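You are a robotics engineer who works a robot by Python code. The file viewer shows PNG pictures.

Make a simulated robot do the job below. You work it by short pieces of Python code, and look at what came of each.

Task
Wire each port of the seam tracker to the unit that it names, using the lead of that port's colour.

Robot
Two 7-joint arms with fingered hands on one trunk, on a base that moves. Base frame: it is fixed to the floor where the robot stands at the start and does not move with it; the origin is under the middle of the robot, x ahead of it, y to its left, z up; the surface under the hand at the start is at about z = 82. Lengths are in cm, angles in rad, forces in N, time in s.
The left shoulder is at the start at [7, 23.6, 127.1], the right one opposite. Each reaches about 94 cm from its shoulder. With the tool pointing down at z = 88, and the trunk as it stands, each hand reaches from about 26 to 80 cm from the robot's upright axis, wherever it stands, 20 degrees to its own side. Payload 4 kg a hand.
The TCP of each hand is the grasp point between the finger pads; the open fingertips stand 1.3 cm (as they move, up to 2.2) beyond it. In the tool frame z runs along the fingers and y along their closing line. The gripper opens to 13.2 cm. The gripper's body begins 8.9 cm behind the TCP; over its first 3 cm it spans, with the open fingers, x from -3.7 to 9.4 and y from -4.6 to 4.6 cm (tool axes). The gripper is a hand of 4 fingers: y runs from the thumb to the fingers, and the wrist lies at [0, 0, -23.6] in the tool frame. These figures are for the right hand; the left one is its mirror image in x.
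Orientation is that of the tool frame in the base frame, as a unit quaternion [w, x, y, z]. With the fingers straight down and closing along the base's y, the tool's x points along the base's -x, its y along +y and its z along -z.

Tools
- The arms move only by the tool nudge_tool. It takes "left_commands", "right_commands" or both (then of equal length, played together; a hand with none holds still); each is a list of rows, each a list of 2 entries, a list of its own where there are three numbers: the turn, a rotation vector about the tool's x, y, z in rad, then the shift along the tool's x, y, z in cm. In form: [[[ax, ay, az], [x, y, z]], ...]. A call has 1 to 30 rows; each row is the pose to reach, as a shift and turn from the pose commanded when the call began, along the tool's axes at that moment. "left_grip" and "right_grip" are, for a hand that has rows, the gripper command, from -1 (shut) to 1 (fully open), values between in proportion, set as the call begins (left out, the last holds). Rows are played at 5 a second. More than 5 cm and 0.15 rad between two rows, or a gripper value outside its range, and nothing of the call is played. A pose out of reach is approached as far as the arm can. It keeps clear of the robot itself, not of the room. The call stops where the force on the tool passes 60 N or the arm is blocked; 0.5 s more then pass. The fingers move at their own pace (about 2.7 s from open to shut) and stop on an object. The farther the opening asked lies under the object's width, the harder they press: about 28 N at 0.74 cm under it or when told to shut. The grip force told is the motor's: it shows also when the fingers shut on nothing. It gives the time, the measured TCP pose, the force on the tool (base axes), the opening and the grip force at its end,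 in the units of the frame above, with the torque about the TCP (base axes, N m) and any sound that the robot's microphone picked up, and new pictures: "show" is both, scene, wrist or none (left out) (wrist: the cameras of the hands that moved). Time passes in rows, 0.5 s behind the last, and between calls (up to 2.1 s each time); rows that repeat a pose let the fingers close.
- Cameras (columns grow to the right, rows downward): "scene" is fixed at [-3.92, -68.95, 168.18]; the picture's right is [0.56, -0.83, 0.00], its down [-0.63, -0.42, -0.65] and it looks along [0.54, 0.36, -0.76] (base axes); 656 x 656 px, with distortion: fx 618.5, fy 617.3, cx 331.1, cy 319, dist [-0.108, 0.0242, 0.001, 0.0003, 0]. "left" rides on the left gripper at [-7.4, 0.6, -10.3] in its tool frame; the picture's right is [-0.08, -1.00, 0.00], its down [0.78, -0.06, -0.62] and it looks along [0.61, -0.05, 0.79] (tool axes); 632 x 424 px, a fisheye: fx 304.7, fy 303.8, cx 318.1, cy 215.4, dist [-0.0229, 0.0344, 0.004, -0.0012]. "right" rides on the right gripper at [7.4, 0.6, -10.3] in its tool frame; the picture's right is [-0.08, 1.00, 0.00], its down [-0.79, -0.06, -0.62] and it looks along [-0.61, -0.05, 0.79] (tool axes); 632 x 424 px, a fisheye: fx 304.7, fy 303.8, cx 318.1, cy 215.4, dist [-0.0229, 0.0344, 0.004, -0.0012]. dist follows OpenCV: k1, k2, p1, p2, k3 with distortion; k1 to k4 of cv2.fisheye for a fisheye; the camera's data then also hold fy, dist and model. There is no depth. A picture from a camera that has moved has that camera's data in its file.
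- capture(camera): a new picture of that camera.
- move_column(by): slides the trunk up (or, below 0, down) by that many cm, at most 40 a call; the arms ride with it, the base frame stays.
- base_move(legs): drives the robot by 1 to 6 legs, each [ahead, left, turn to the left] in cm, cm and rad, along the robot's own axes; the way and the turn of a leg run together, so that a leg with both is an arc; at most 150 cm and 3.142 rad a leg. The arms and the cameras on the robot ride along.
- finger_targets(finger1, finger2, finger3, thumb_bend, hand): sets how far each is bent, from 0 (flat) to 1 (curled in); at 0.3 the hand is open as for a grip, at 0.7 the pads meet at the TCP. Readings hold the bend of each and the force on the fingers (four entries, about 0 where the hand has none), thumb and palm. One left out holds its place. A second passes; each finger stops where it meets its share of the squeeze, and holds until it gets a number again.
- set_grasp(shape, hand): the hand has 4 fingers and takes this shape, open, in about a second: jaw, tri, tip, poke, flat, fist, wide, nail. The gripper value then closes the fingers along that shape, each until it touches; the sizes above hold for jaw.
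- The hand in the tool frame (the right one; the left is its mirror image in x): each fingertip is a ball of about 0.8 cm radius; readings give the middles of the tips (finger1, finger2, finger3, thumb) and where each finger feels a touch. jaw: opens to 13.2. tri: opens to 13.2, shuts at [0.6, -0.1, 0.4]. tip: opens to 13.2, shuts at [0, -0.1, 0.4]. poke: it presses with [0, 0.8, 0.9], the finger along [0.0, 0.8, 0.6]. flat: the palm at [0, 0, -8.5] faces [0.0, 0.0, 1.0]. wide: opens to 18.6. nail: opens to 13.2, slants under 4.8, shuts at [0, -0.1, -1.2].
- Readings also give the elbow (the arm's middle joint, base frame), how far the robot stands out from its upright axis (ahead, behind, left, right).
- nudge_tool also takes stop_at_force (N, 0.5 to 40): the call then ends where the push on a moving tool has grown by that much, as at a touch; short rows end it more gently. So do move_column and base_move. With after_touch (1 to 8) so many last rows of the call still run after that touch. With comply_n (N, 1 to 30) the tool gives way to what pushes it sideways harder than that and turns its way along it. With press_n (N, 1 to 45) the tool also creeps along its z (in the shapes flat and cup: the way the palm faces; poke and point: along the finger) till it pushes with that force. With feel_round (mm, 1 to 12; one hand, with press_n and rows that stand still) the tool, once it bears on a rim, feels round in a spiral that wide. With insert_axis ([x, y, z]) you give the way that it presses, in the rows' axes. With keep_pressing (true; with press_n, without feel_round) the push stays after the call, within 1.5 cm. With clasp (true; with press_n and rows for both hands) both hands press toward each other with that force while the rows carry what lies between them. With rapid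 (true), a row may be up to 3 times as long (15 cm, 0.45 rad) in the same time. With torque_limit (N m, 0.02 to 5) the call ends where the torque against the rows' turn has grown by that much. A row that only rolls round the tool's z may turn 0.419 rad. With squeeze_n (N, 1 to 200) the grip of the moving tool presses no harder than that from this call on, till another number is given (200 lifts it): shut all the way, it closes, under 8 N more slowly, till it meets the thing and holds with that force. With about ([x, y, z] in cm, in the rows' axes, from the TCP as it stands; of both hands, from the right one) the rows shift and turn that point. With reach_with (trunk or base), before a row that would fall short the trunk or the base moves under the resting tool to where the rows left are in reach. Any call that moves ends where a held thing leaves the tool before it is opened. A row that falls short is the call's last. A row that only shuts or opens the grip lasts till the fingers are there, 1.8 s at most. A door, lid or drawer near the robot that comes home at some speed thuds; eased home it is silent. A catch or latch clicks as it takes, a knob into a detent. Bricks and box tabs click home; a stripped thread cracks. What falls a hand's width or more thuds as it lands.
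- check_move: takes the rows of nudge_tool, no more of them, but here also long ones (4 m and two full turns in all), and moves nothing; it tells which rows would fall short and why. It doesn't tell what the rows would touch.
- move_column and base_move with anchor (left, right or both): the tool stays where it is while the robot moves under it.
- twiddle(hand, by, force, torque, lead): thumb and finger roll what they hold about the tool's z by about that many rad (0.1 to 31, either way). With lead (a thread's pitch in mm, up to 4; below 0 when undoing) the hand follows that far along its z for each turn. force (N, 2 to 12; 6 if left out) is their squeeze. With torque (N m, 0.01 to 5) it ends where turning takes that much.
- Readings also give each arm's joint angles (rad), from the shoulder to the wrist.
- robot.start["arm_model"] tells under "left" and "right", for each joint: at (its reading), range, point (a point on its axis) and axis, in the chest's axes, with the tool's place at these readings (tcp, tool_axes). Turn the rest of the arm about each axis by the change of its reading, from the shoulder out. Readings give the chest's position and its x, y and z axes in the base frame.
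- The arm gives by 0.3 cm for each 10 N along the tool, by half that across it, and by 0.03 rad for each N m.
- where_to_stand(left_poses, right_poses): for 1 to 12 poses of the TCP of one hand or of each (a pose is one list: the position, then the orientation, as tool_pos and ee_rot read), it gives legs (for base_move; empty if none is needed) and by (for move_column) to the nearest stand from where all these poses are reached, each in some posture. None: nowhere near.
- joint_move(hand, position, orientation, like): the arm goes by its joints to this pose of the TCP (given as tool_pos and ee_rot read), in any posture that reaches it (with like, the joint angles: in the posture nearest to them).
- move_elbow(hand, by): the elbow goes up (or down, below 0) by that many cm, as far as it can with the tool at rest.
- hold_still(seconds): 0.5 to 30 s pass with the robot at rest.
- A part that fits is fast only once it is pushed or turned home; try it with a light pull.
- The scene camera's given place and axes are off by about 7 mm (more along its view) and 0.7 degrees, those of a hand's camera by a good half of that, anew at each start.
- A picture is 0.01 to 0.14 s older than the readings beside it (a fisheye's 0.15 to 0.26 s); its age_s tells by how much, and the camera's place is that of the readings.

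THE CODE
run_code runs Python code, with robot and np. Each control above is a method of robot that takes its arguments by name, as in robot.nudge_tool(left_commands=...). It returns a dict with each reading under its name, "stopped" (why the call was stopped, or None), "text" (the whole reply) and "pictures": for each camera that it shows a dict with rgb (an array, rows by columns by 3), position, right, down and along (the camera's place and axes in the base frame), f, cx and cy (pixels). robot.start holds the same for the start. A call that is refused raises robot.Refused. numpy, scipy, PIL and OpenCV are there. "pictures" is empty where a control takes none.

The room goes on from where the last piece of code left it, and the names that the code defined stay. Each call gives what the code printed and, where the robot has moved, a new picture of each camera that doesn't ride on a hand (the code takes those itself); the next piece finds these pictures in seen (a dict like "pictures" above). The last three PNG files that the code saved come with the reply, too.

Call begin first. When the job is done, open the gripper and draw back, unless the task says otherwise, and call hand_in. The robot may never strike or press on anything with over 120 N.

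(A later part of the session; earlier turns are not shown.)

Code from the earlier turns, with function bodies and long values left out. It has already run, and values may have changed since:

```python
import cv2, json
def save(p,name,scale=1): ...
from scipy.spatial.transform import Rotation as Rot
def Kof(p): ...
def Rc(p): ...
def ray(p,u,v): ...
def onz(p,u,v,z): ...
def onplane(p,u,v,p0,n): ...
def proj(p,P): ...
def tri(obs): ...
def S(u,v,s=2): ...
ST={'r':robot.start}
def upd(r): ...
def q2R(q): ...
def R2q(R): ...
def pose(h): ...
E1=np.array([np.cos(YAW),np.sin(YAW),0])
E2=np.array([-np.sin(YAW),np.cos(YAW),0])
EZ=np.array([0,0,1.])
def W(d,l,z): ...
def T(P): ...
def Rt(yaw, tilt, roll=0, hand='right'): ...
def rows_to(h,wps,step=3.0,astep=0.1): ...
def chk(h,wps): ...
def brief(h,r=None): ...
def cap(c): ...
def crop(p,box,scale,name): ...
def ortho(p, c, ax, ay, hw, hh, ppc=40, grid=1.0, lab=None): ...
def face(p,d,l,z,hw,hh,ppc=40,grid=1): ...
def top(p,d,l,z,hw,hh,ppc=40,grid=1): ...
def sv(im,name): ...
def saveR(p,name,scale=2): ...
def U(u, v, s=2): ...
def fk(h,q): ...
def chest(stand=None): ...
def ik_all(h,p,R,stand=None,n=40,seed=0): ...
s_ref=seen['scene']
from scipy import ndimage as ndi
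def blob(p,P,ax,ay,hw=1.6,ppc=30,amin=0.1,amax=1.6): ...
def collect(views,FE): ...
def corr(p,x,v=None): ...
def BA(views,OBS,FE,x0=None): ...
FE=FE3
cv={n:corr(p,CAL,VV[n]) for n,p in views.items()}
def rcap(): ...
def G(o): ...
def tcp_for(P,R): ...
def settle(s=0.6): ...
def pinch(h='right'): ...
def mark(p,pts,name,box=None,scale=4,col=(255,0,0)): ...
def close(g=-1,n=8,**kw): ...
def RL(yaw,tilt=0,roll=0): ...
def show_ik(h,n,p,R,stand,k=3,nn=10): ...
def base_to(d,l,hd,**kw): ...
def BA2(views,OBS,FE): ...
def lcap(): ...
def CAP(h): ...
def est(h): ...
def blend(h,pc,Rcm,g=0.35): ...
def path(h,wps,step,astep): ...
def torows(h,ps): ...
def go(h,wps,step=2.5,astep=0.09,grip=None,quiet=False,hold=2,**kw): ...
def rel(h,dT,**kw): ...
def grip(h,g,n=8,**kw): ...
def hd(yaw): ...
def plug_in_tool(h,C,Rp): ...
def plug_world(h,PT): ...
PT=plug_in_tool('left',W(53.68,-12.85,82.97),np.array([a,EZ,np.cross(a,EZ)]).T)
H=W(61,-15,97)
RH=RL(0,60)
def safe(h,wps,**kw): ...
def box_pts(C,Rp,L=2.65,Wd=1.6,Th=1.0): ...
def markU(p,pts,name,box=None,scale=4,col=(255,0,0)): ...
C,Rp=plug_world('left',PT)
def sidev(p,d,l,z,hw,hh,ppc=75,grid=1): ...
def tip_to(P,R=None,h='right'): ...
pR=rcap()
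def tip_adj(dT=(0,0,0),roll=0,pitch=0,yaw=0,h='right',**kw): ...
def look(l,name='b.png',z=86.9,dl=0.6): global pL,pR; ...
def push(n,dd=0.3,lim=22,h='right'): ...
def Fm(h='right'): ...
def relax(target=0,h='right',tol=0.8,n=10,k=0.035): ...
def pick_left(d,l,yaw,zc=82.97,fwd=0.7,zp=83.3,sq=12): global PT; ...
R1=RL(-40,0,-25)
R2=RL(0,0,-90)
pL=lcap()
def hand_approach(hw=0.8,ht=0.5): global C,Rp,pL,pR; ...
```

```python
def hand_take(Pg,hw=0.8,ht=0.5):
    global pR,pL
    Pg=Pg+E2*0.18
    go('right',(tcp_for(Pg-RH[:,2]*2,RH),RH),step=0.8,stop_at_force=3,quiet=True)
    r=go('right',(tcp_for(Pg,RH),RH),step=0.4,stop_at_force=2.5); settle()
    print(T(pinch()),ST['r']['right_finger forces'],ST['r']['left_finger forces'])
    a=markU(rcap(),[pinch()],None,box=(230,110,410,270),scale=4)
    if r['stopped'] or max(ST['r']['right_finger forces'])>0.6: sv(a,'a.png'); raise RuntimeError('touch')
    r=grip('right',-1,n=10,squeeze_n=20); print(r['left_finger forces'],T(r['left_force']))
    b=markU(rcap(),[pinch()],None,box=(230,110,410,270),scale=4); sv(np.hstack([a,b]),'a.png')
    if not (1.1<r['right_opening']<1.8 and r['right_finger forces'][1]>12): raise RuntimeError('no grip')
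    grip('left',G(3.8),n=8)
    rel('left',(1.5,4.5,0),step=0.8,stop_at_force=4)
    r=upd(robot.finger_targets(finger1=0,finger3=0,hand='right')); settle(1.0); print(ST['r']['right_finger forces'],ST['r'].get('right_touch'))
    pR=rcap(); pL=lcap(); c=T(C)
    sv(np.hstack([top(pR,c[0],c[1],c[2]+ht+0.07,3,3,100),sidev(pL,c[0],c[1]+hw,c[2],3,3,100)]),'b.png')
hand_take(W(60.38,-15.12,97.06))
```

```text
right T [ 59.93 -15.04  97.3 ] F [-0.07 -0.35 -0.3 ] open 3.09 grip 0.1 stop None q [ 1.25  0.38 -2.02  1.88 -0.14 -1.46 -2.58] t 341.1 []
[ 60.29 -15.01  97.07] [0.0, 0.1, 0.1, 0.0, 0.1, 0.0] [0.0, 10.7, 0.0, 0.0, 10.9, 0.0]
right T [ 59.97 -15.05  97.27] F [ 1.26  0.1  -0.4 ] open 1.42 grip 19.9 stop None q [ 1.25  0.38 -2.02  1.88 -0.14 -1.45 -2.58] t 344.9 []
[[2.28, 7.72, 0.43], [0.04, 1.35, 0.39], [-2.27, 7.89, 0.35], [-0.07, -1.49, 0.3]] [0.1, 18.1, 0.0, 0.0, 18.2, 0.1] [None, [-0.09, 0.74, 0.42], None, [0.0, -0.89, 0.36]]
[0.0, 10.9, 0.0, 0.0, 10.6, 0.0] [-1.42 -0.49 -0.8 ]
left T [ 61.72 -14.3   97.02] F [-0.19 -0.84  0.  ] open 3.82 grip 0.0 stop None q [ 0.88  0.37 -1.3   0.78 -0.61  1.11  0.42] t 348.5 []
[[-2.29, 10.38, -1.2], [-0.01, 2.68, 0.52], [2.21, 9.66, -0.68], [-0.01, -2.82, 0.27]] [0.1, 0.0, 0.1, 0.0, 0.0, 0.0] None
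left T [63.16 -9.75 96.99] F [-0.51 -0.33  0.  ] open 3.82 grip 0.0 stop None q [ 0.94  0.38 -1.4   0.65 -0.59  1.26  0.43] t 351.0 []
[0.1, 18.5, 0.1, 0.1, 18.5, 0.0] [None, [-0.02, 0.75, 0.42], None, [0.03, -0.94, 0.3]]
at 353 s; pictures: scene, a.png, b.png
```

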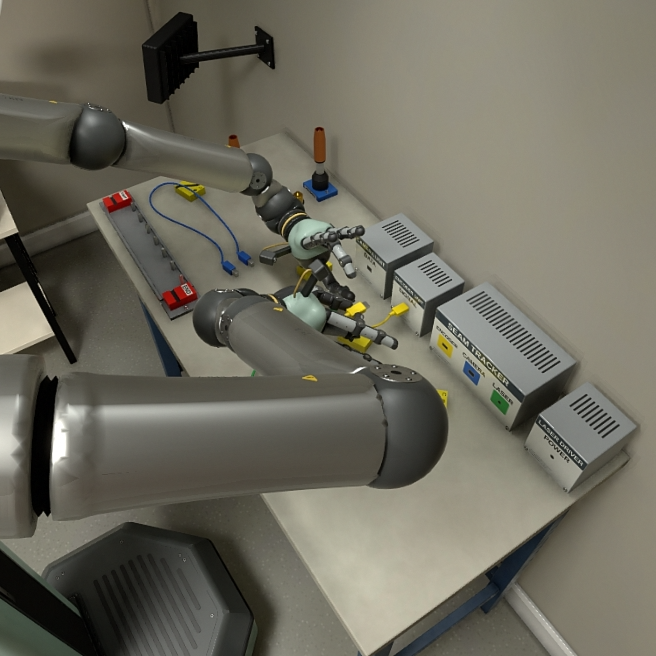

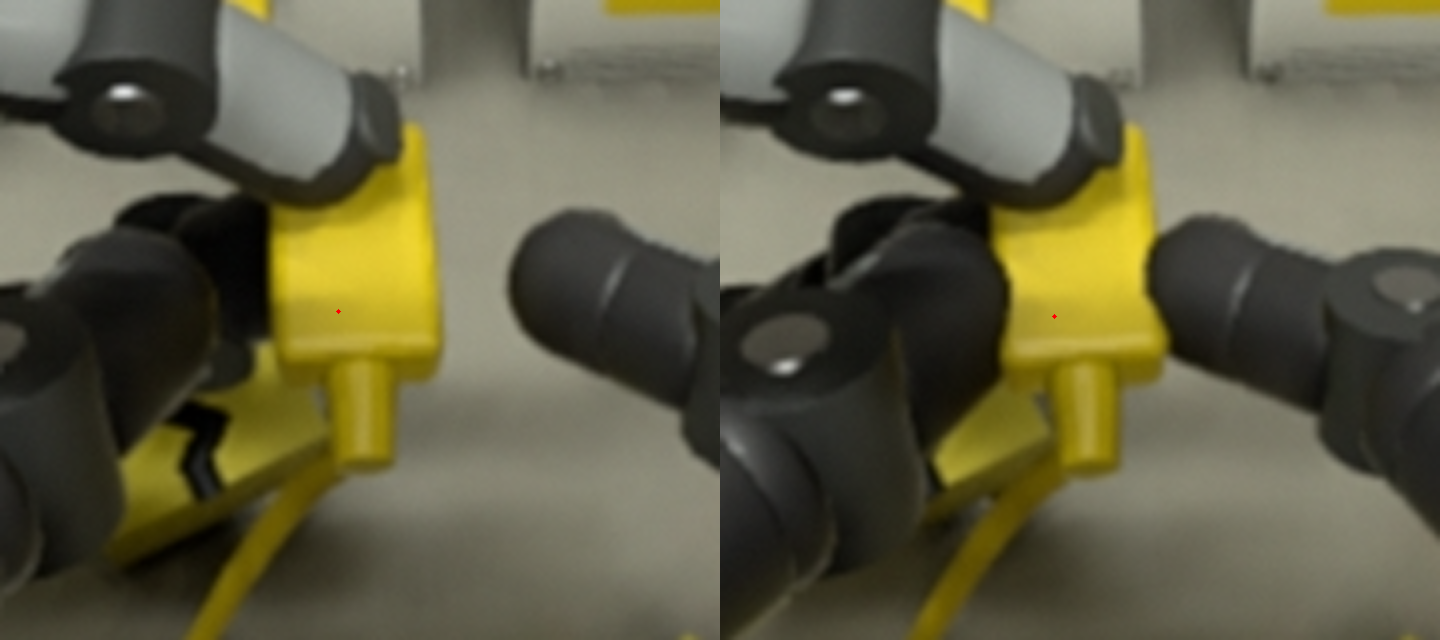

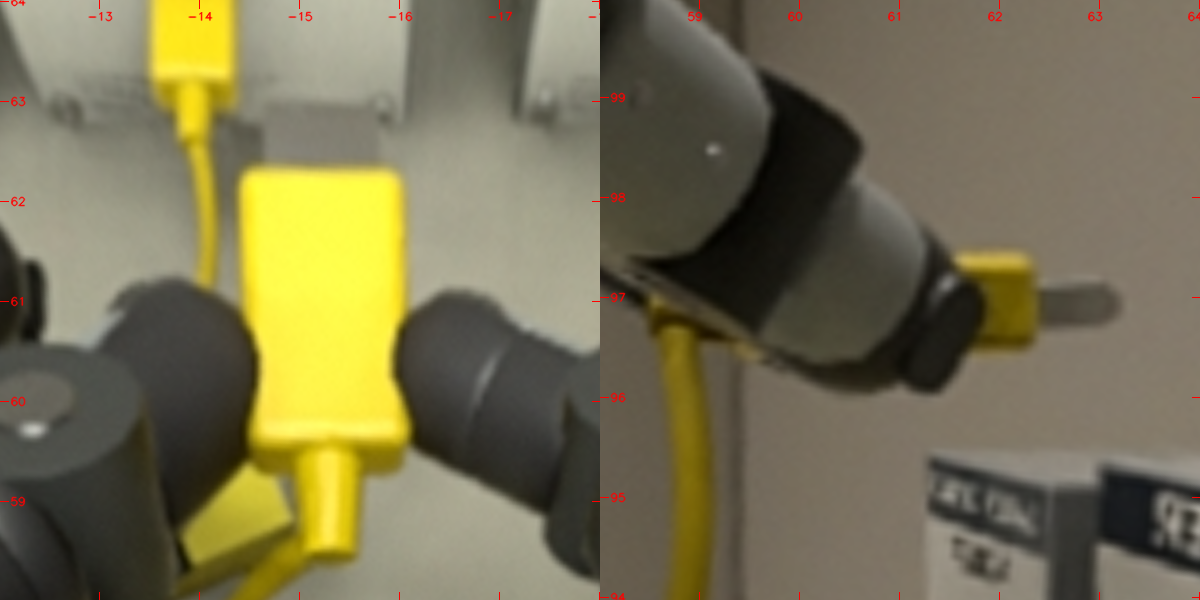

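```python
TIP=plug_in_tool('right',W(63.25,-15.19,96.97),np.array([E1,E2,EZ]).T); print(TIP[0])
def Radj(R,roll=0,pitch=0,yaw=0): return Rot.from_rotvec(np.radians(E1*roll-E2*pitch+EZ*yaw)).as_matrix()@R
safe('left',[(W(62,0,101),RL(0,0,-80)),(W(62,3,102),RL(-40,10,-35)),(W(65,0,97),RL(-85,20))],step=2,astep=0.09,grip=G(6))
port=FE['y']; RI=Radj(RH,yaw=-2)
safe('right',[tip_to(port-E1*6+EZ*4,RI),tip_to(port-E1*1.2,RI)],step=1.0,stop_at_force=4)
safe('left',[(W(66,-6,95.5),RL(-85,28))],step=2,stop_at_force=5); settle()
tip_adj((0.7,0,-0.1),step=0.2,stop_at_force=3); settle()
look(-22.7,'b.png'); save(pR,'a.png',2)
```

```text
[1.36 0.15 2.99]
left T [64.97 -0.07 96.91] F [ 0.67 -0.04 -0.1 ] open 5.91 grip 0.1 stop None q [ 1.69  0.46 -2.2   1.33 -0.71  0.41 -0.48] t 359.2 []
right T [ 70.18 -22.51  87.  ] F [-0.24 -0.21  0.1 ] open 10.25 grip 18.6 stop None q [ 1.26  0.3  -2.28  1.41  0.02 -1.08 -2.46] t 366.7 []
left T [65.81 -6.14 95.63] F [ 0.1 -0.5 -0.9] open 5.91 grip 0.1 stop None q [ 1.59  0.41 -2.12  1.25 -0.62  0.43 -0.47] t 369.8 []
right T [ 70.88 -22.36  86.94] F [-0.45  0.03 -0.3 ] open 10.31 grip 18.8 stop None q [ 1.26  0.29 -2.27  1.38  0.01 -1.05 -2.46] t 371.8 []
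at 372 s; pictures: scene, b.png, a.png
```

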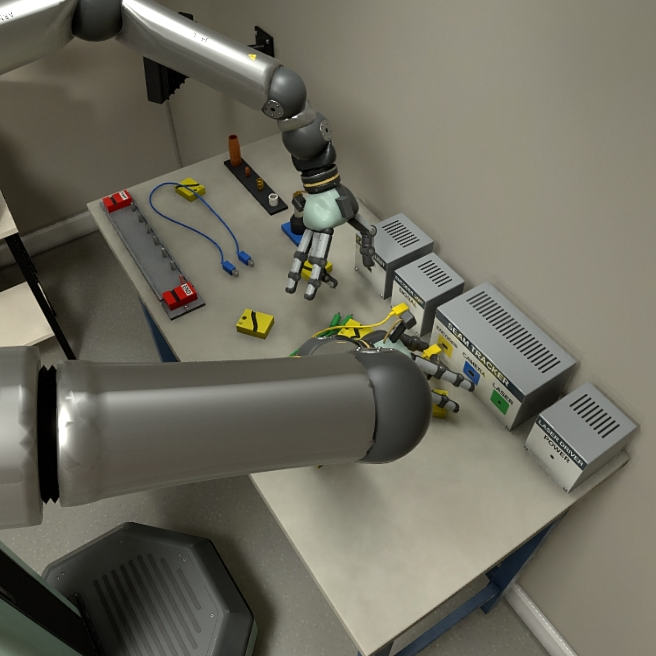

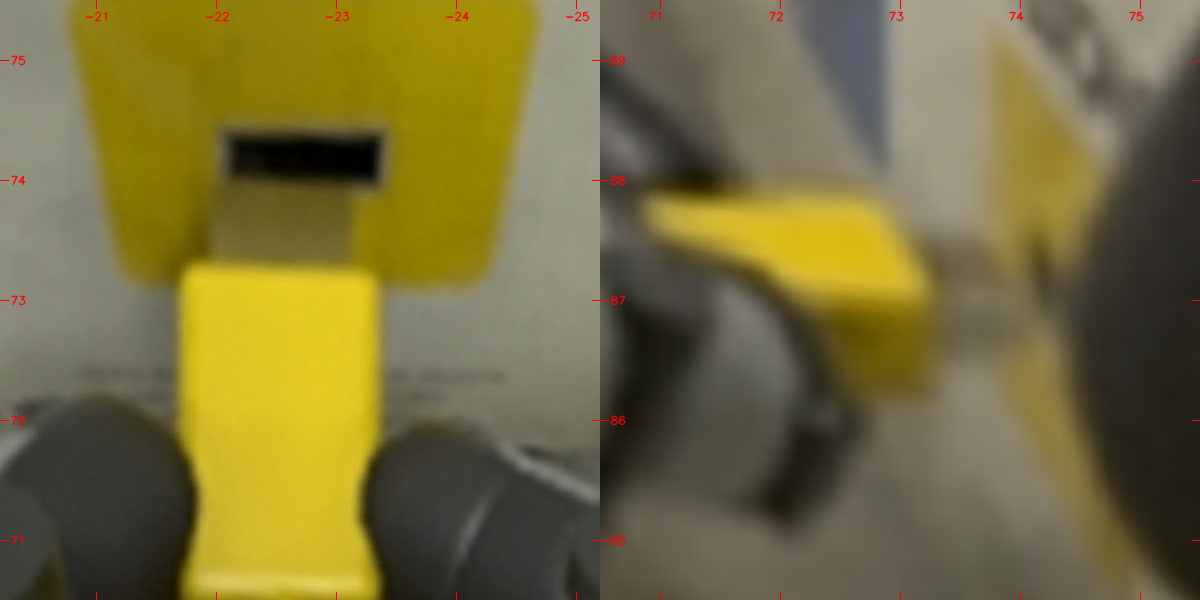

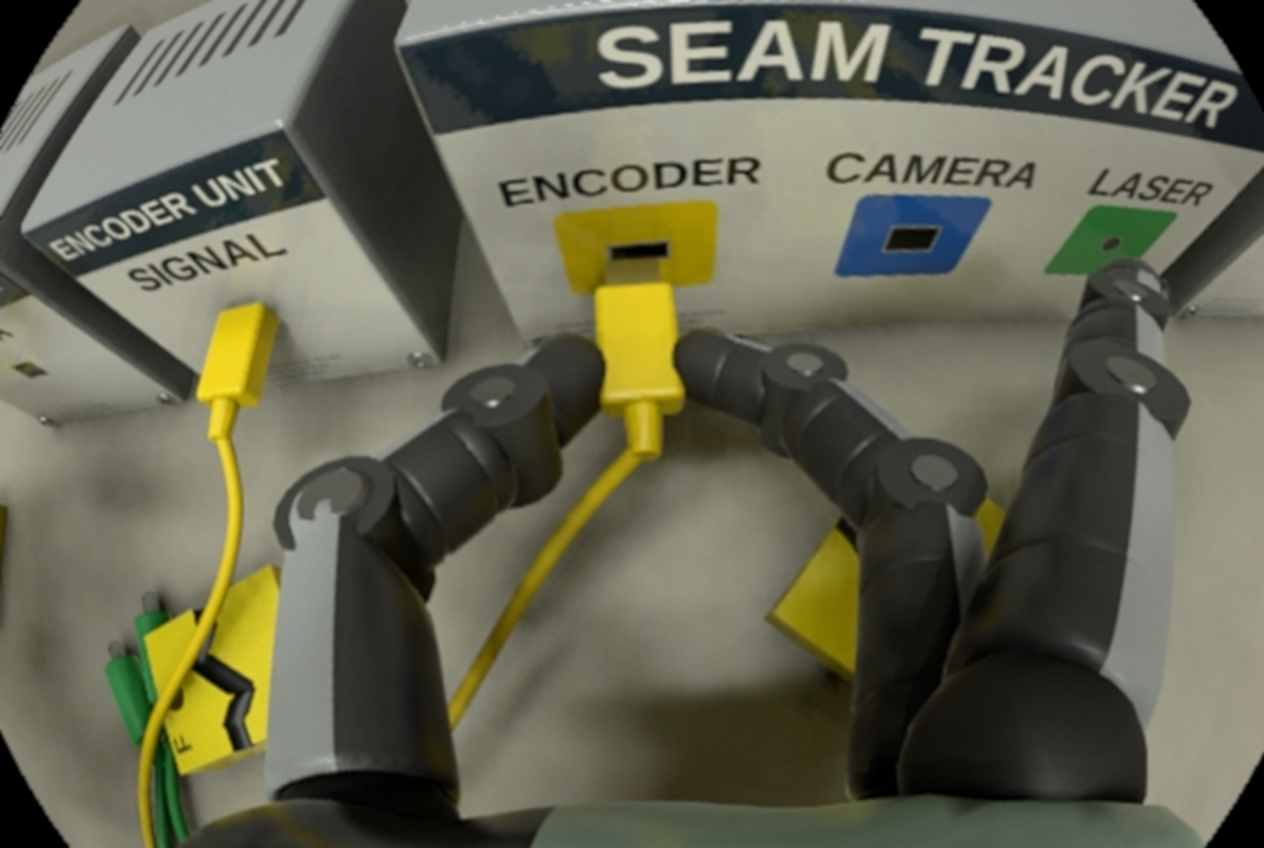

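```python
tip_adj((0.1,-0.19,0.02),roll=-2,step=0.15,astep=0.02); settle(); look(-22.7,'a.png')
tip_adj((0.9,0,0),step=0.1,stop_at_force=4); settle(); print(T(plug_world('right',TIP)[0]),Fm()); look(-22.7,'b.png')
```

```text
right T [ 70.8  -22.71  87.03] F [ 0.28  0.12 -0.6 ] open 10.33 grip 18.5 stop None q [ 1.26  0.29 -2.27  1.38 -0.02 -1.07 -2.47] t 373.4 []
right T [ 71.44 -22.75  86.84] F [-0.52  0.21 -0.2 ] open 10.37 grip 18.9 stop stopped in row 9 (right hand): the force on the tool changed by as much as was asked; the commanded pose now lies on the row's line, as far along as the tool got q [ 1.25  0.28 -2.26  1.35 -0.02 -1.05 -2.47] t 376.2 []
[ 74.7  -23.03  86.55] [-0.62  0.65 -0.03]
at 377 s; pictures: scene, a.png, b.png
```

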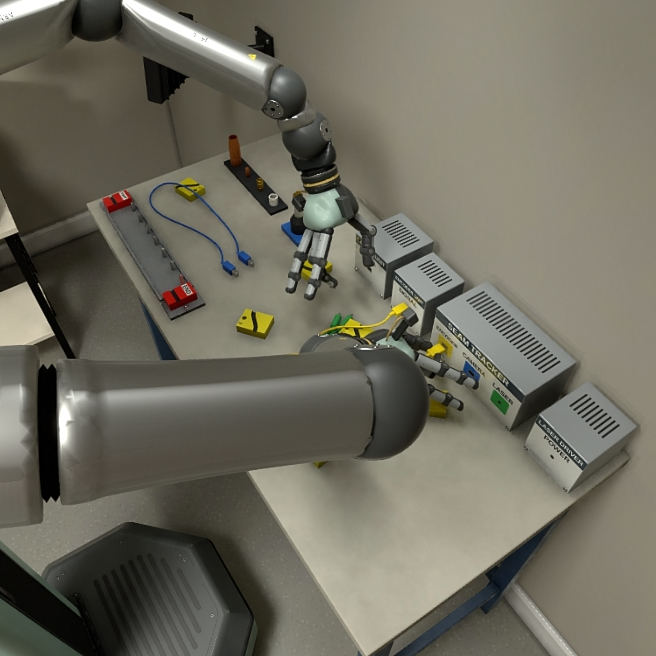

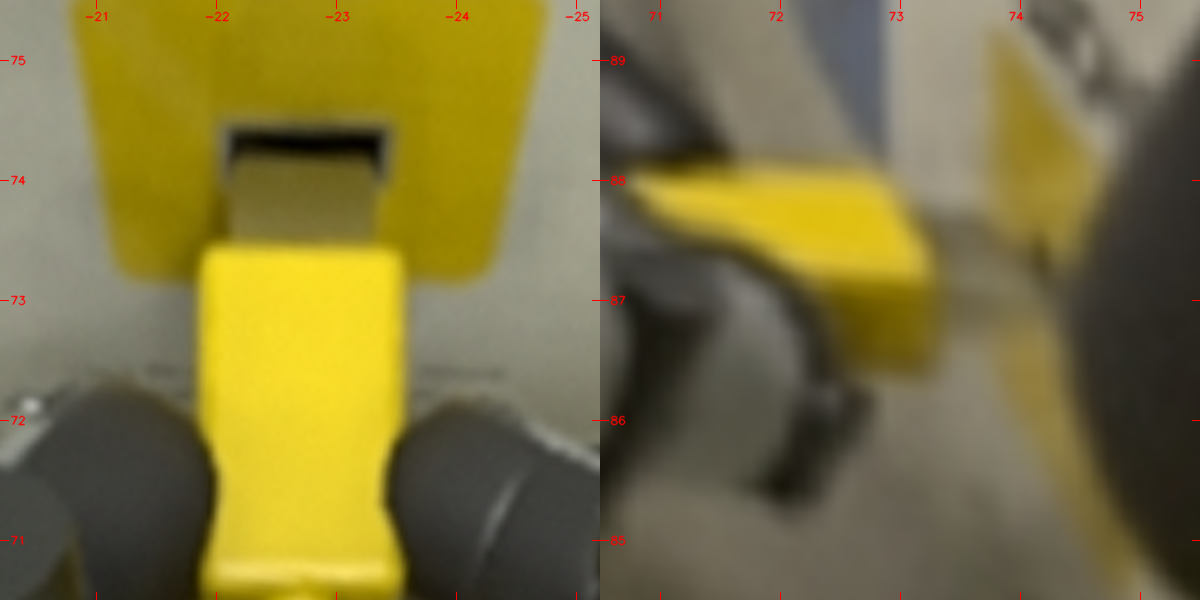

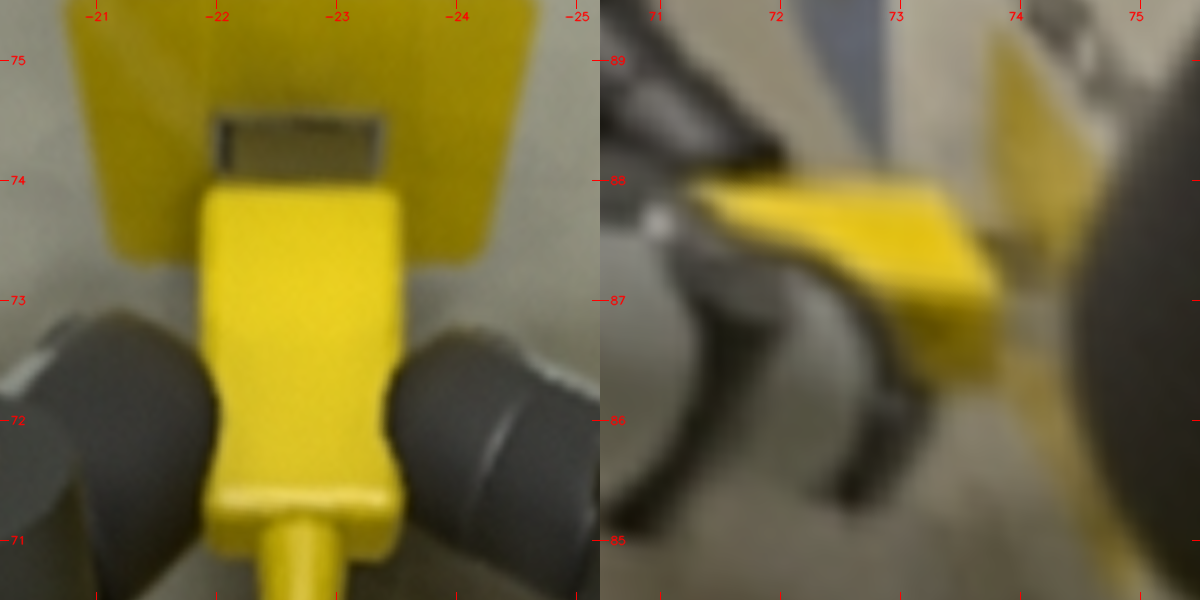

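```python
def push(n,dd=0.3,lim=22,h='right',after=1):
    snapped=None
    for i in range(n):
        r=tip_adj((dd,0,0),step=0.1,hold=3,quiet=True,h=h); F=Fm(h)
        print('tcp',T(r[h+'_tool_pos']),'F',F,r[h+'_finger forces'],r.get('heard'),r['stopped'])
        if r.get('heard') and snapped is None: snapped=i
        if r['stopped'] or -F[0]>lim or (snapped is not None and i>=snapped+after): break
    return snapped
s=push(7,lim=16)
look(-22.7,'b.png')
```

```text
tcp [ 71.6  -22.64  86.89] F [-5.52 -0.62  0.22] [0.0, 19.5, 0.0, 0.1, 19.0, 0.0] None None
tcp [ 71.71 -22.55  86.71] F [-7.81 -1.26  0.4 ] [0.0, 20.3, 0.1, 0.0, 18.9, 0.1] None None
tcp [ 71.78 -22.49  86.7 ] F [-10.11  -1.36   0.61] [0.1, 21.3, 0.0, 0.0, 19.7, 0.0] None None
tcp [ 72.14 -22.56  86.81] F [-9.48 -2.18  0.11] [0.0, 21.6, 0.0, 0.0, 19.2, 0.1] snap None
tcp [ 72.19 -22.57  86.79] F [-12.55  -2.72   1.27] [0.0, 22.0, 0.0, 0.0, 19.3, 0.0] None None
at 384 s; pictures: scene, b.png
```

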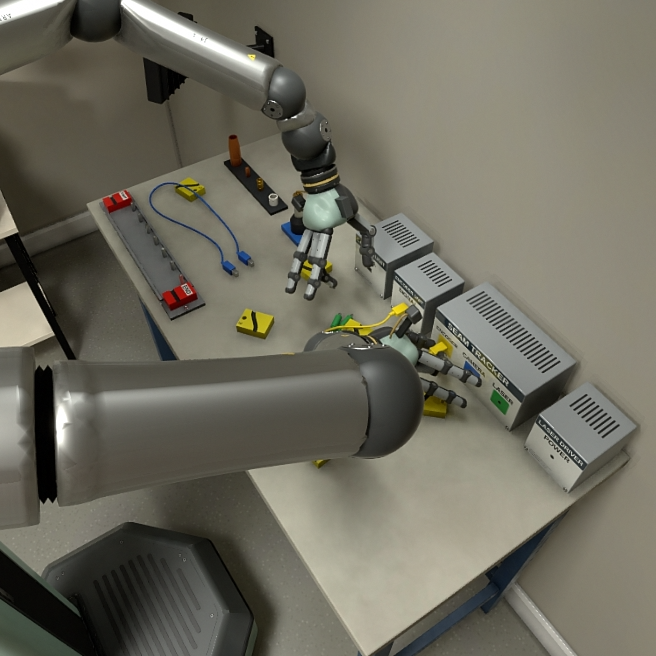

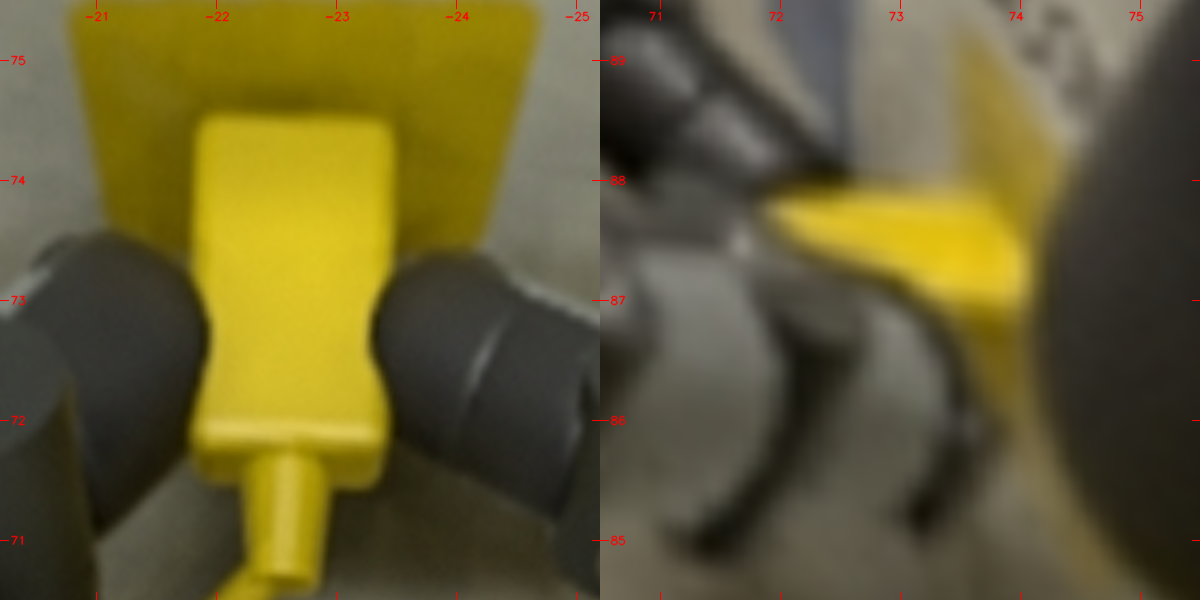

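```python
def finish(l,op=3.2):
    relax(2.5,k=0.05); relax(0,k=0.04)
    grip('right',G(op),n=8)
    rel('right',(-3,0,2.8),step=0.7,stop_at_force=4); settle()
    look(l,'b.png')
finish(-22.7)
safe('right',[(W(65,-26,96),RH),(W(60,-34,102),RL(0,55)),(W(60,-46,106),RL(0,45))],step=2.5)
safe('left',[(W(56,-6,97),RL(-30,0))],grip=1); settle(1.0)
p=lcap(); saveR(p,'a.png'); sv(top(p,58,-12,82.6,18,18,30,2),'c.png')
```

```text
F [-7.38  0.37  0.02] tcp [ 72.17 -22.74  86.89] None
  F [-4.01  0.29  0.29] tcp [ 72.14 -22.74  86.9 ] None
  F [-0.35  0.19  0.23] tcp [ 72.19 -22.63  86.93] None
  F [ 3.   -0.95  0.15] tcp [ 72.16 -22.6   86.91] None
  F [ 1.12 -0.31 -0.18] tcp [ 72.16 -22.64  86.98] None
  F [ 3.32  1.03 -0.06] tcp [ 72.15 -22.65  86.97] None
  F [1.43 0.92 0.21] tcp [ 72.16 -22.63  86.95] None
  F [-0.54  1.1   0.17] tcp [ 72.19 -22.64  86.93] None
right T [ 72.3  -22.71  86.86] F [ 0.01  0.22 -0.1 ] open 3.29 grip 0.0 stop None q [ 1.25  0.28 -2.26  1.33 -0.03 -1.04 -2.46] t 397.7 []
[[2.31, 10.24, -1.18], [-0.03, 2.25, 0.47], [-2.25, 10.22, -1.18], [0.02, -2.62, 0.28]] [0.1, 0.0, 0.0, 0.0, 0.0, 0.0] None
right T [ 69.21 -22.66  89.68] F [ 0.25 -1.09 -0.1 ] open 3.29 grip 0.1 stop None q [ 1.31  0.34 -2.25  1.51 -0.06 -1.14 -2.46] t 400.8 []
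right T [ 60.24 -46.09 105.89] F [ 0.42 -0.47  0.  ] open 3.31 grip 0.1 stop None q [ 1.78  1.27 -2.15  2.17 -0.57 -0.69 -2.57] t 405.6 []
left T [56.05 -6.11 96.86] F [-0.5 -0.1 -0.1] open 13.22 grip 0.0 stop None q [ 1.62  0.28 -1.96  1.51 -1.19  0.07  0.71] t 409.1 []
at 410 s; pictures: scene, b.png, a.png, c.png
```

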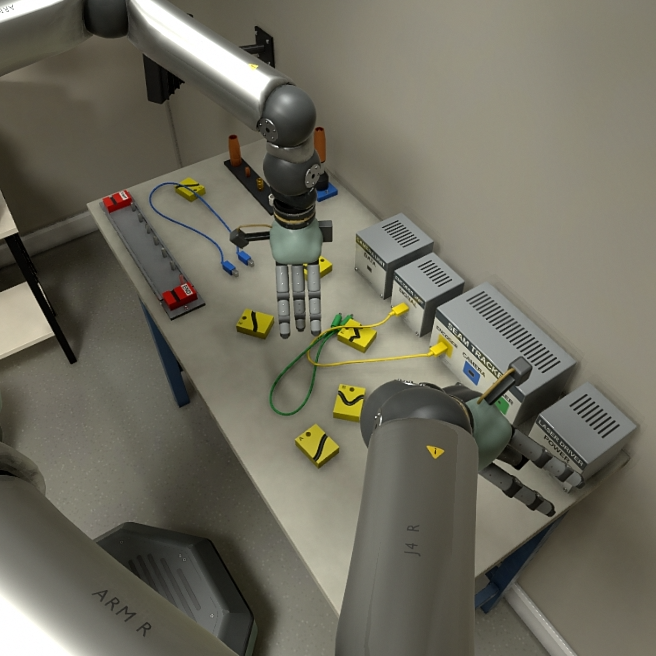

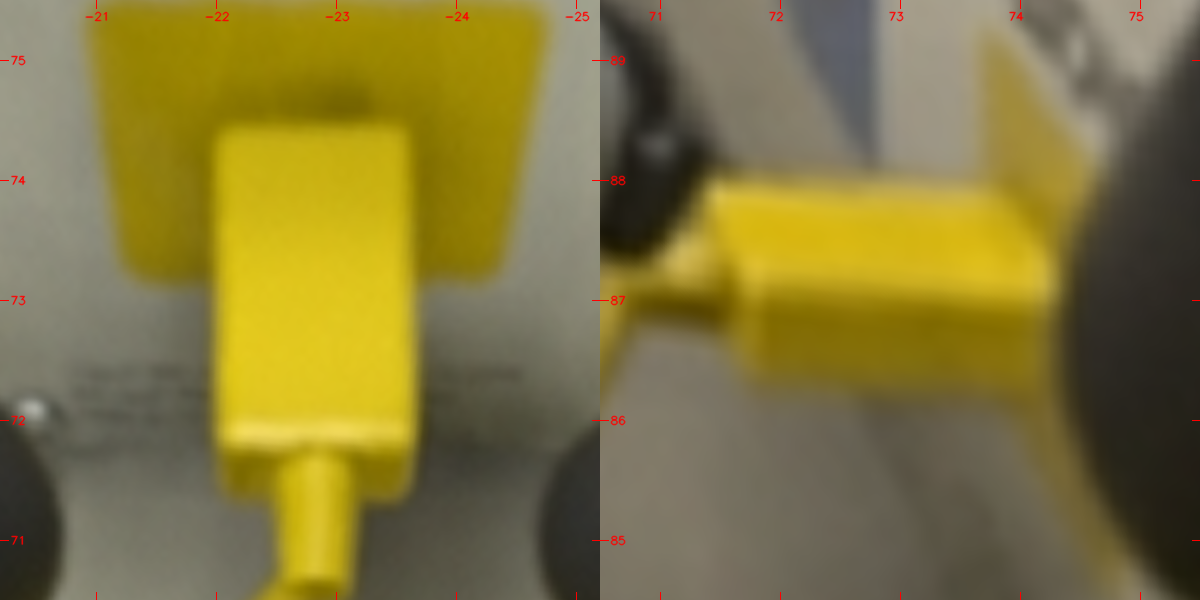

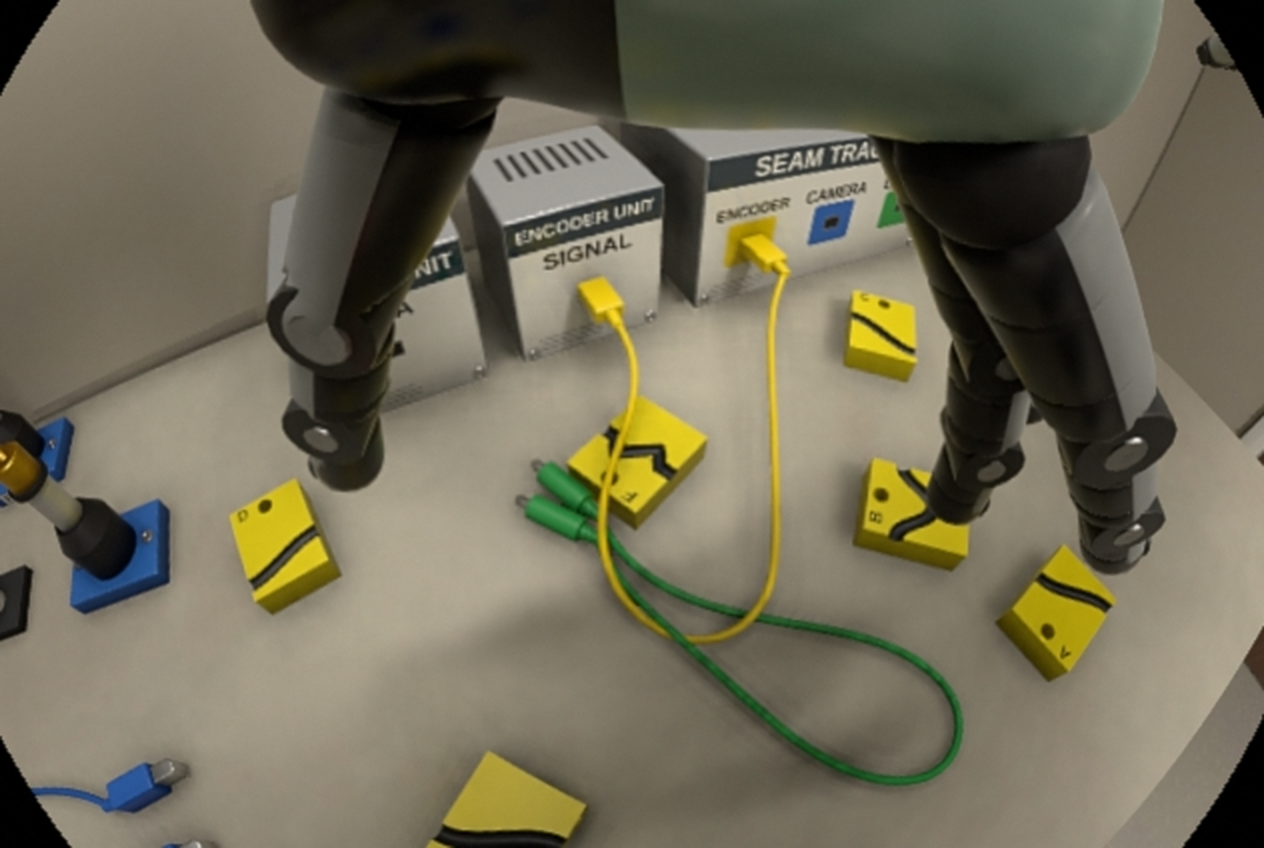

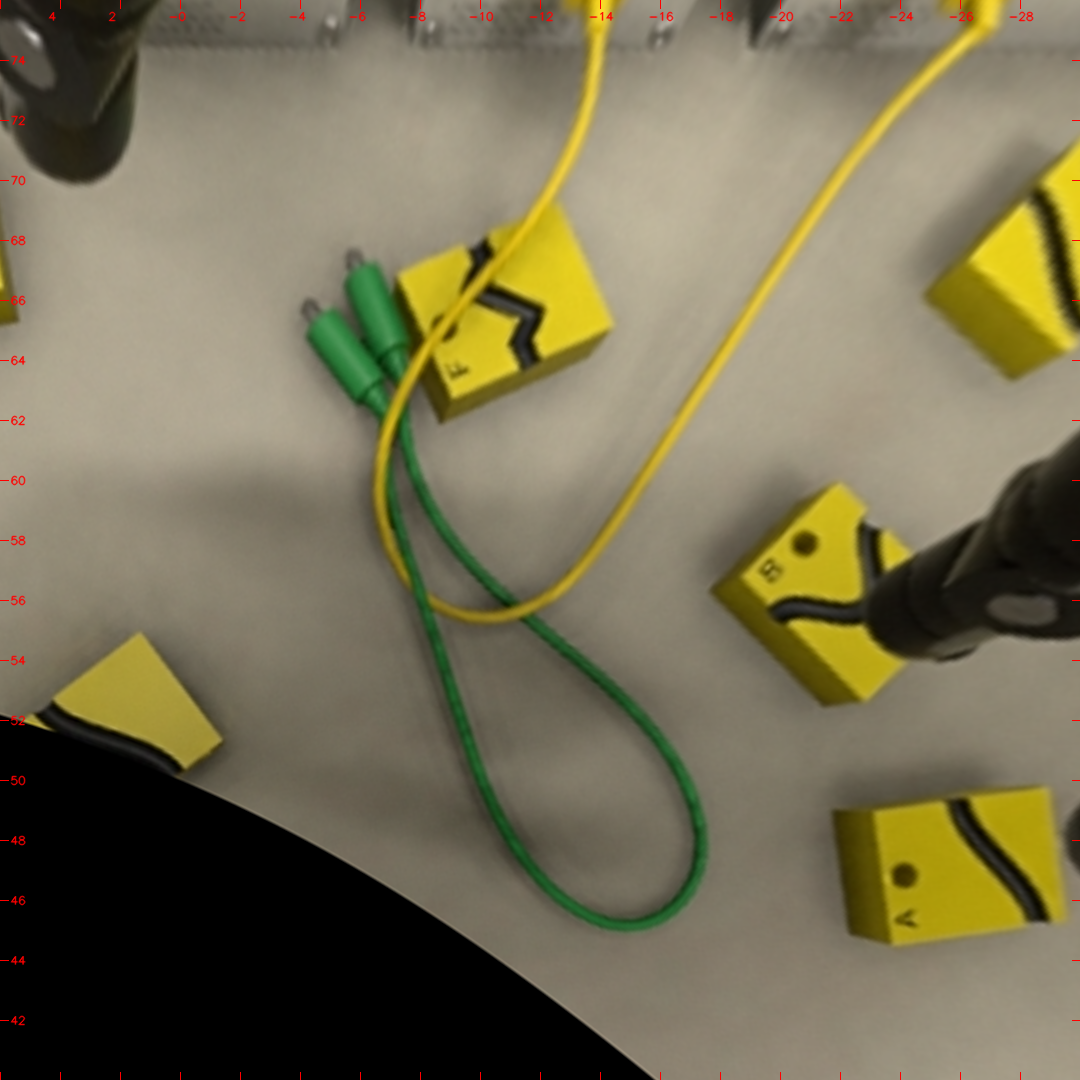

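```python
gv=[p]
safe('left',[(W(53,-5,91.5),RL(-80,25))]); settle(0.8); gv.append(lcap())
safe('left',[(W(46,-10,92),RL(0,20))]); settle(0.8); gv.append(lcap())
saveR(gv[1],'a.png'); saveR(gv[2],'b.png')
def cmask(p,col):
    hsv=cv2.cvtColor(p['rgb'],cv2.COLOR_RGB2HSV).astype(int); H_,S_,V_=hsv[...,0],hsv[...,1],hsv[...,2]
    if col=='g': return ((H_>50)&(H_<90)&(S_>90)&(V_>25))
    if col=='y': return ((H_>18)&(H_<34)&(S_>150)&(V_>50))
    if col=='b': return ((H_>98)&(H_<125)&(S_>100)&(V_>30))
def carve(vs,col,dr,lr,zr=(82.2,86),st=0.1):
    D,L,Z=np.meshgrid(np.arange(*dr,st),np.arange(*lr,st),np.arange(*zr,st),indexing='ij')
    P=D[...,None]*E1+L[...,None]*E2+Z[...,None]*EZ; sc=np.ones(D.shape)
    for p in vs:
        m=ndi.gaussian_filter(cmask(p,col).astype(float),1.0); uv=proj(p,P.reshape(-1,3))
        sc*=ndi.map_coordinates(m,[uv[:,1],uv[:,0]],order=1).reshape(D.shape)
    return D,L,Z,sc
D,L,Z,sc=carve(gv,'g',(44,64),(-19,-4))
for i in range(0,D.shape[0],10):
    lab,n=ndi.label(sc[i]>0.15); out=[]
    for k in range(1,n+1):
        w=sc[i]*(lab==k); out.append((round((L[i]*w).sum()/w.sum(),2),round((Z[i]*w).sum()/w.sum(),2)))
    print(round(D[i,0,0],1),[tuple(map(float,o)) for o in out])
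```

```text
left T [52.88 -5.06 91.51] F [-0.01 -0.22  0.  ] open 13.22 grip 0.1 stop None q [ 1.55  0.63 -2.12  1.77 -0.61  0.02 -0.32] t 412.9 []
left T [ 46.06 -10.08  92.04] F [-0.29 -0.34  0.5 ] open 13.22 grip 0.1 stop None q [ 1.46  0.22 -1.97  1.96 -1.27 -0.61  1.74] t 417.5 []
44.0 []
45.0 [(-14.98, 82.45)]
46.0 [(-16.89, 82.49), (-12.71, 82.58)]
47.0 [(-17.3, 82.55), (-11.65, 82.73), (-11.2, 83.5)]
48.0 [(-17.33, 82.56), (-10.82, 82.99)]
49.0 [(-17.03, 82.7), (-10.23, 83.13)]
50.0 [(-16.7, 82.59), (-9.8, 83.12)]
51.0 [(-16.1, 82.57), (-9.44, 83.14)]
52.0 [(-15.38, 82.48), (-9.1, 83.19)]
53.0 [(-14.43, 82.41), (-8.79, 83.14)]
54.0 [(-13.25, 82.4), (-8.49, 83.09)]
55.0 [(-12.06, 82.4), (-8.17, 83.08), (-7.5, 85.68)]
56.0 [(-10.57, 82.67), (-7.9, 82.93), (-7.4, 85.06)]
57.0 [(-9.82, 82.46), (-7.6, 82.96), (-7.27, 84.52)]
58.0 [(-8.9, 82.62), (-7.31, 82.89), (-7.15, 84.05)]
59.0 [(-8.22, 82.73), (-7.05, 82.95)]
60.0 [(-7.69, 82.94)]
61.0 [(-7.44, 83.07)]
62.0 [(-7.42, 82.23), (-5.94, 84.11)]
63.0 [(-6.96, 82.22), (-5.82, 83.49)]
at 418 s; pictures: scene, a.png, b.png
```

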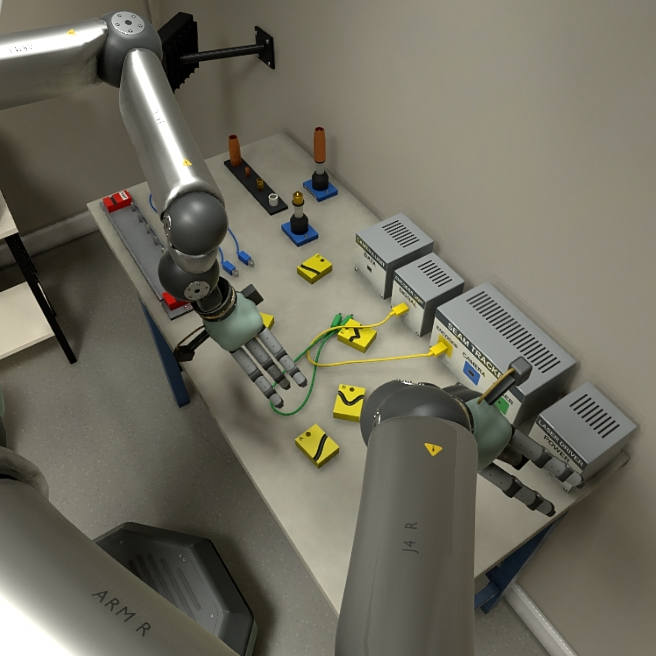

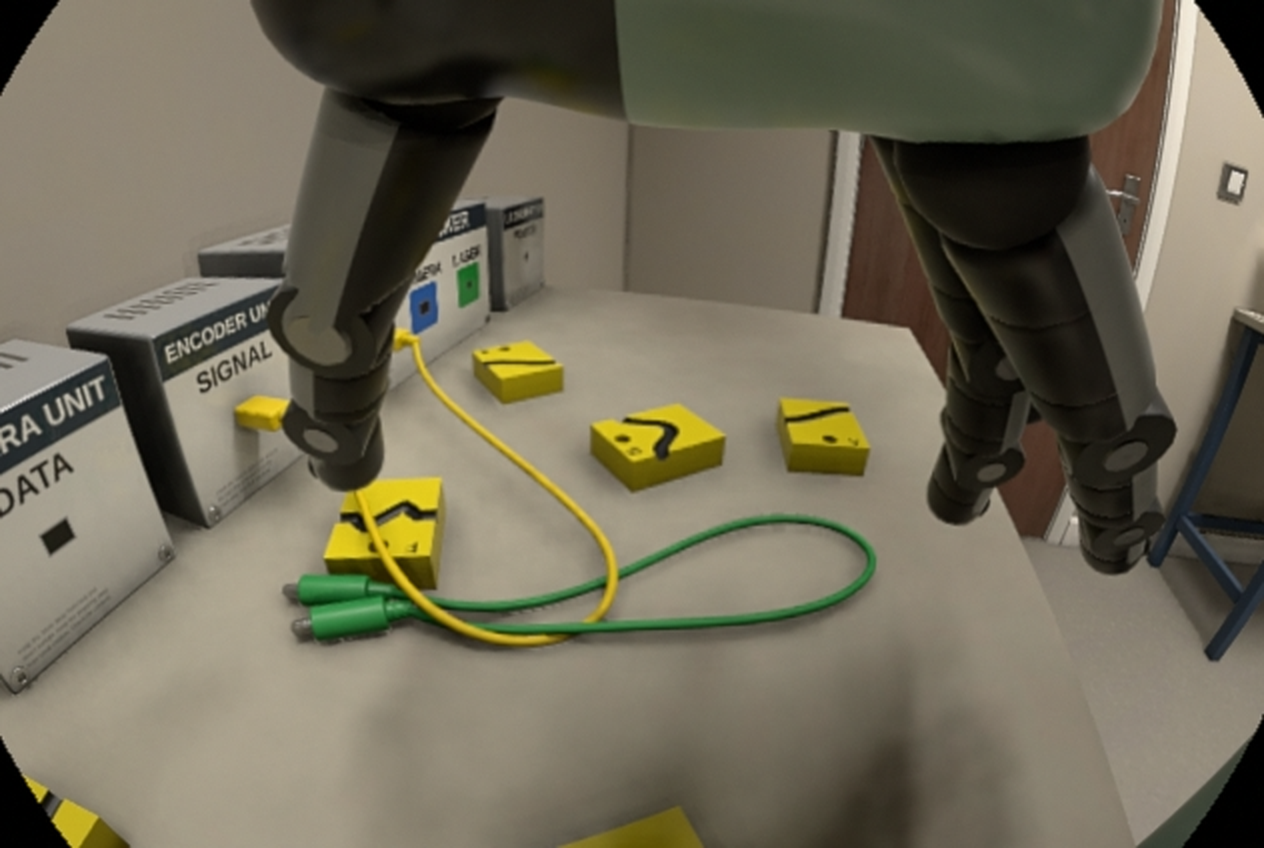

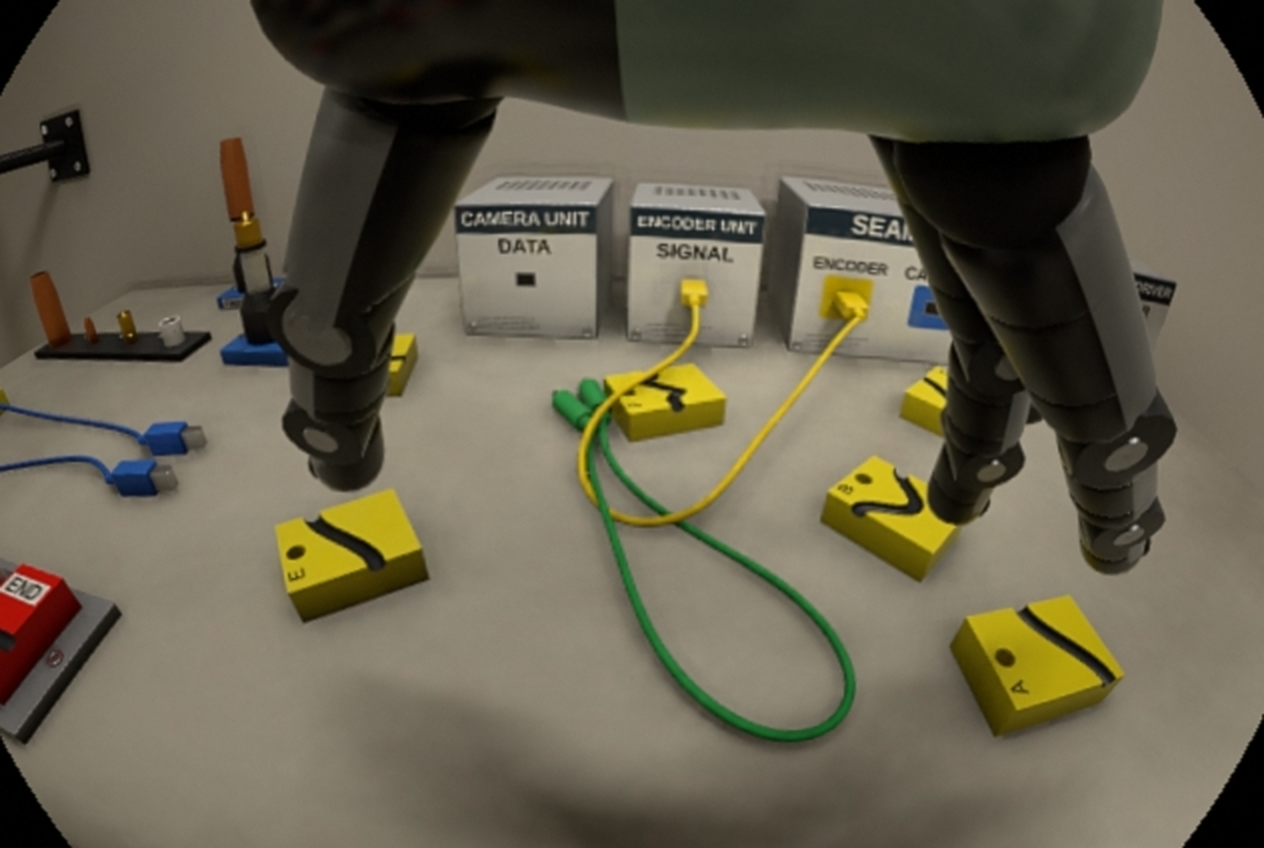

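```python
safe('left',[(W(50,0,102),RL(-30,10)),(W(52,22,108),RL(-70,10))])
safe('right',[(W(56,-44,112),RL(0,35))])
o=ik_all('right',W(54,-40,112),Rt(20,0),n=14)
for x in o: print(x)
```

```text
left T [ 51.99  21.71 108.02] F [ 0.79 -0.32 -0.1 ] open 13.22 grip 0.0 stop None q [ 1.92  1.14 -1.97  1.86 -1.29  0.2  -0.51] t 422.4 []
right T [ 56.07 -43.87 111.81] F [ 0.58 -0.08 -0.5 ] open 3.31 grip 0.1 stop None q [ 2.03  1.2  -2.07  2.28 -1.09 -0.45 -2.15] t 424.2 []
(np.float64(0.2366376239048007), array([ 2.15,  0.75, -2.23,  1.85, -1.23,  0.33,  0.68]), array([ 33.06, -58.24, 150.9 ]))
(np.float64(0.08774128765018041), array([-0.85,  2.48,  0.7 ,  1.88, -1.04,  0.41,  0.74]), array([ 32.56, -56.13, 154.57]))
(np.float64(4.440892098500626e-16), array([ 2.36, -0.39,  2.57,  1.91,  0.76,  0.49,  1.45]), array([ 34.09, -24.7 , 158.94]))
at 424 s; pictures: scene
```

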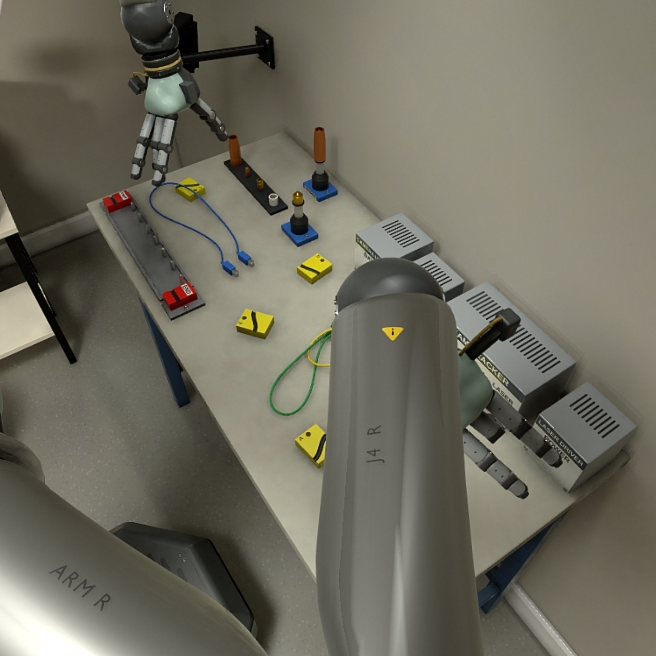

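```python
for a,b in (((157,103),(447,124)),((150,100),(425,122)),((272,68),(716,82))):
    X,e=tri([(s_ref,*a),(cv['b2'],*U(*b))]); print(T(X),e)
print('left elbow',T(ST['r']['left_elbow']))
r=upd(robot.joint_move(hand='right',position=W(54,-40,110).tolist(),orientation=R2q(Rt(20,5)),like=[2.1,0.8,-2.2,1.9,-1.2,0.3,0.68])); brief('right')
R=Rt(28,0); Pc=W(49.8,-9.9,83.15)
safe('right',[(W(51,-22,98),R),(tcp_for(Pc+EZ*4,R),R)],grip=G(2.0)); settle(1.0)
pR=rcap(); saveR(pR,'a.png')
D,L,Z,sc=carve(gv+[pR],'g',(47,54),(-13,-6))
for i in range(0,D.shape[0],10):
    w=sc[i]*(sc[i]>0.3*sc[i].max()); print(round(D[i,0,0],1),round((L[i]*w).sum()/w.sum(),2),round((Z[i]*w).sum()/w.sum(),2))
```

```text
[60.3  63.39 94.75] [0.49, 0.49]
[58.69 64.41 95.35] [0.04, 0.04]
[87.09 56.99 97.83] [0.3, 0.3]
left elbow [ 24.58  40.52 142.27]
right T [ 53.99 -39.81 110.07] F [ 0.05  0.13 -0.6 ] open 3.31 grip 0.0 stop None q [ 2.08  0.85 -2.14  1.94 -1.22  0.19  0.7 ] t 428.1 []
right T [ 49.78 -10.05  87.64] F [-0.41 -0.06  0.6 ] open 1.86 grip 0.1 stop None q [ 1.53 -0.01 -2.13  1.44 -1.01  0.03  1.  ] t 432.6 []
47.0 -11.58 82.84
48.0 -10.83 82.98
49.0 -10.26 83.08
50.0 -9.84 83.06
51.0 -9.48 83.11
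52.0 -9.15 83.12
53.0 -8.84 83.08
at 434 s; pictures: scene, a.png
```

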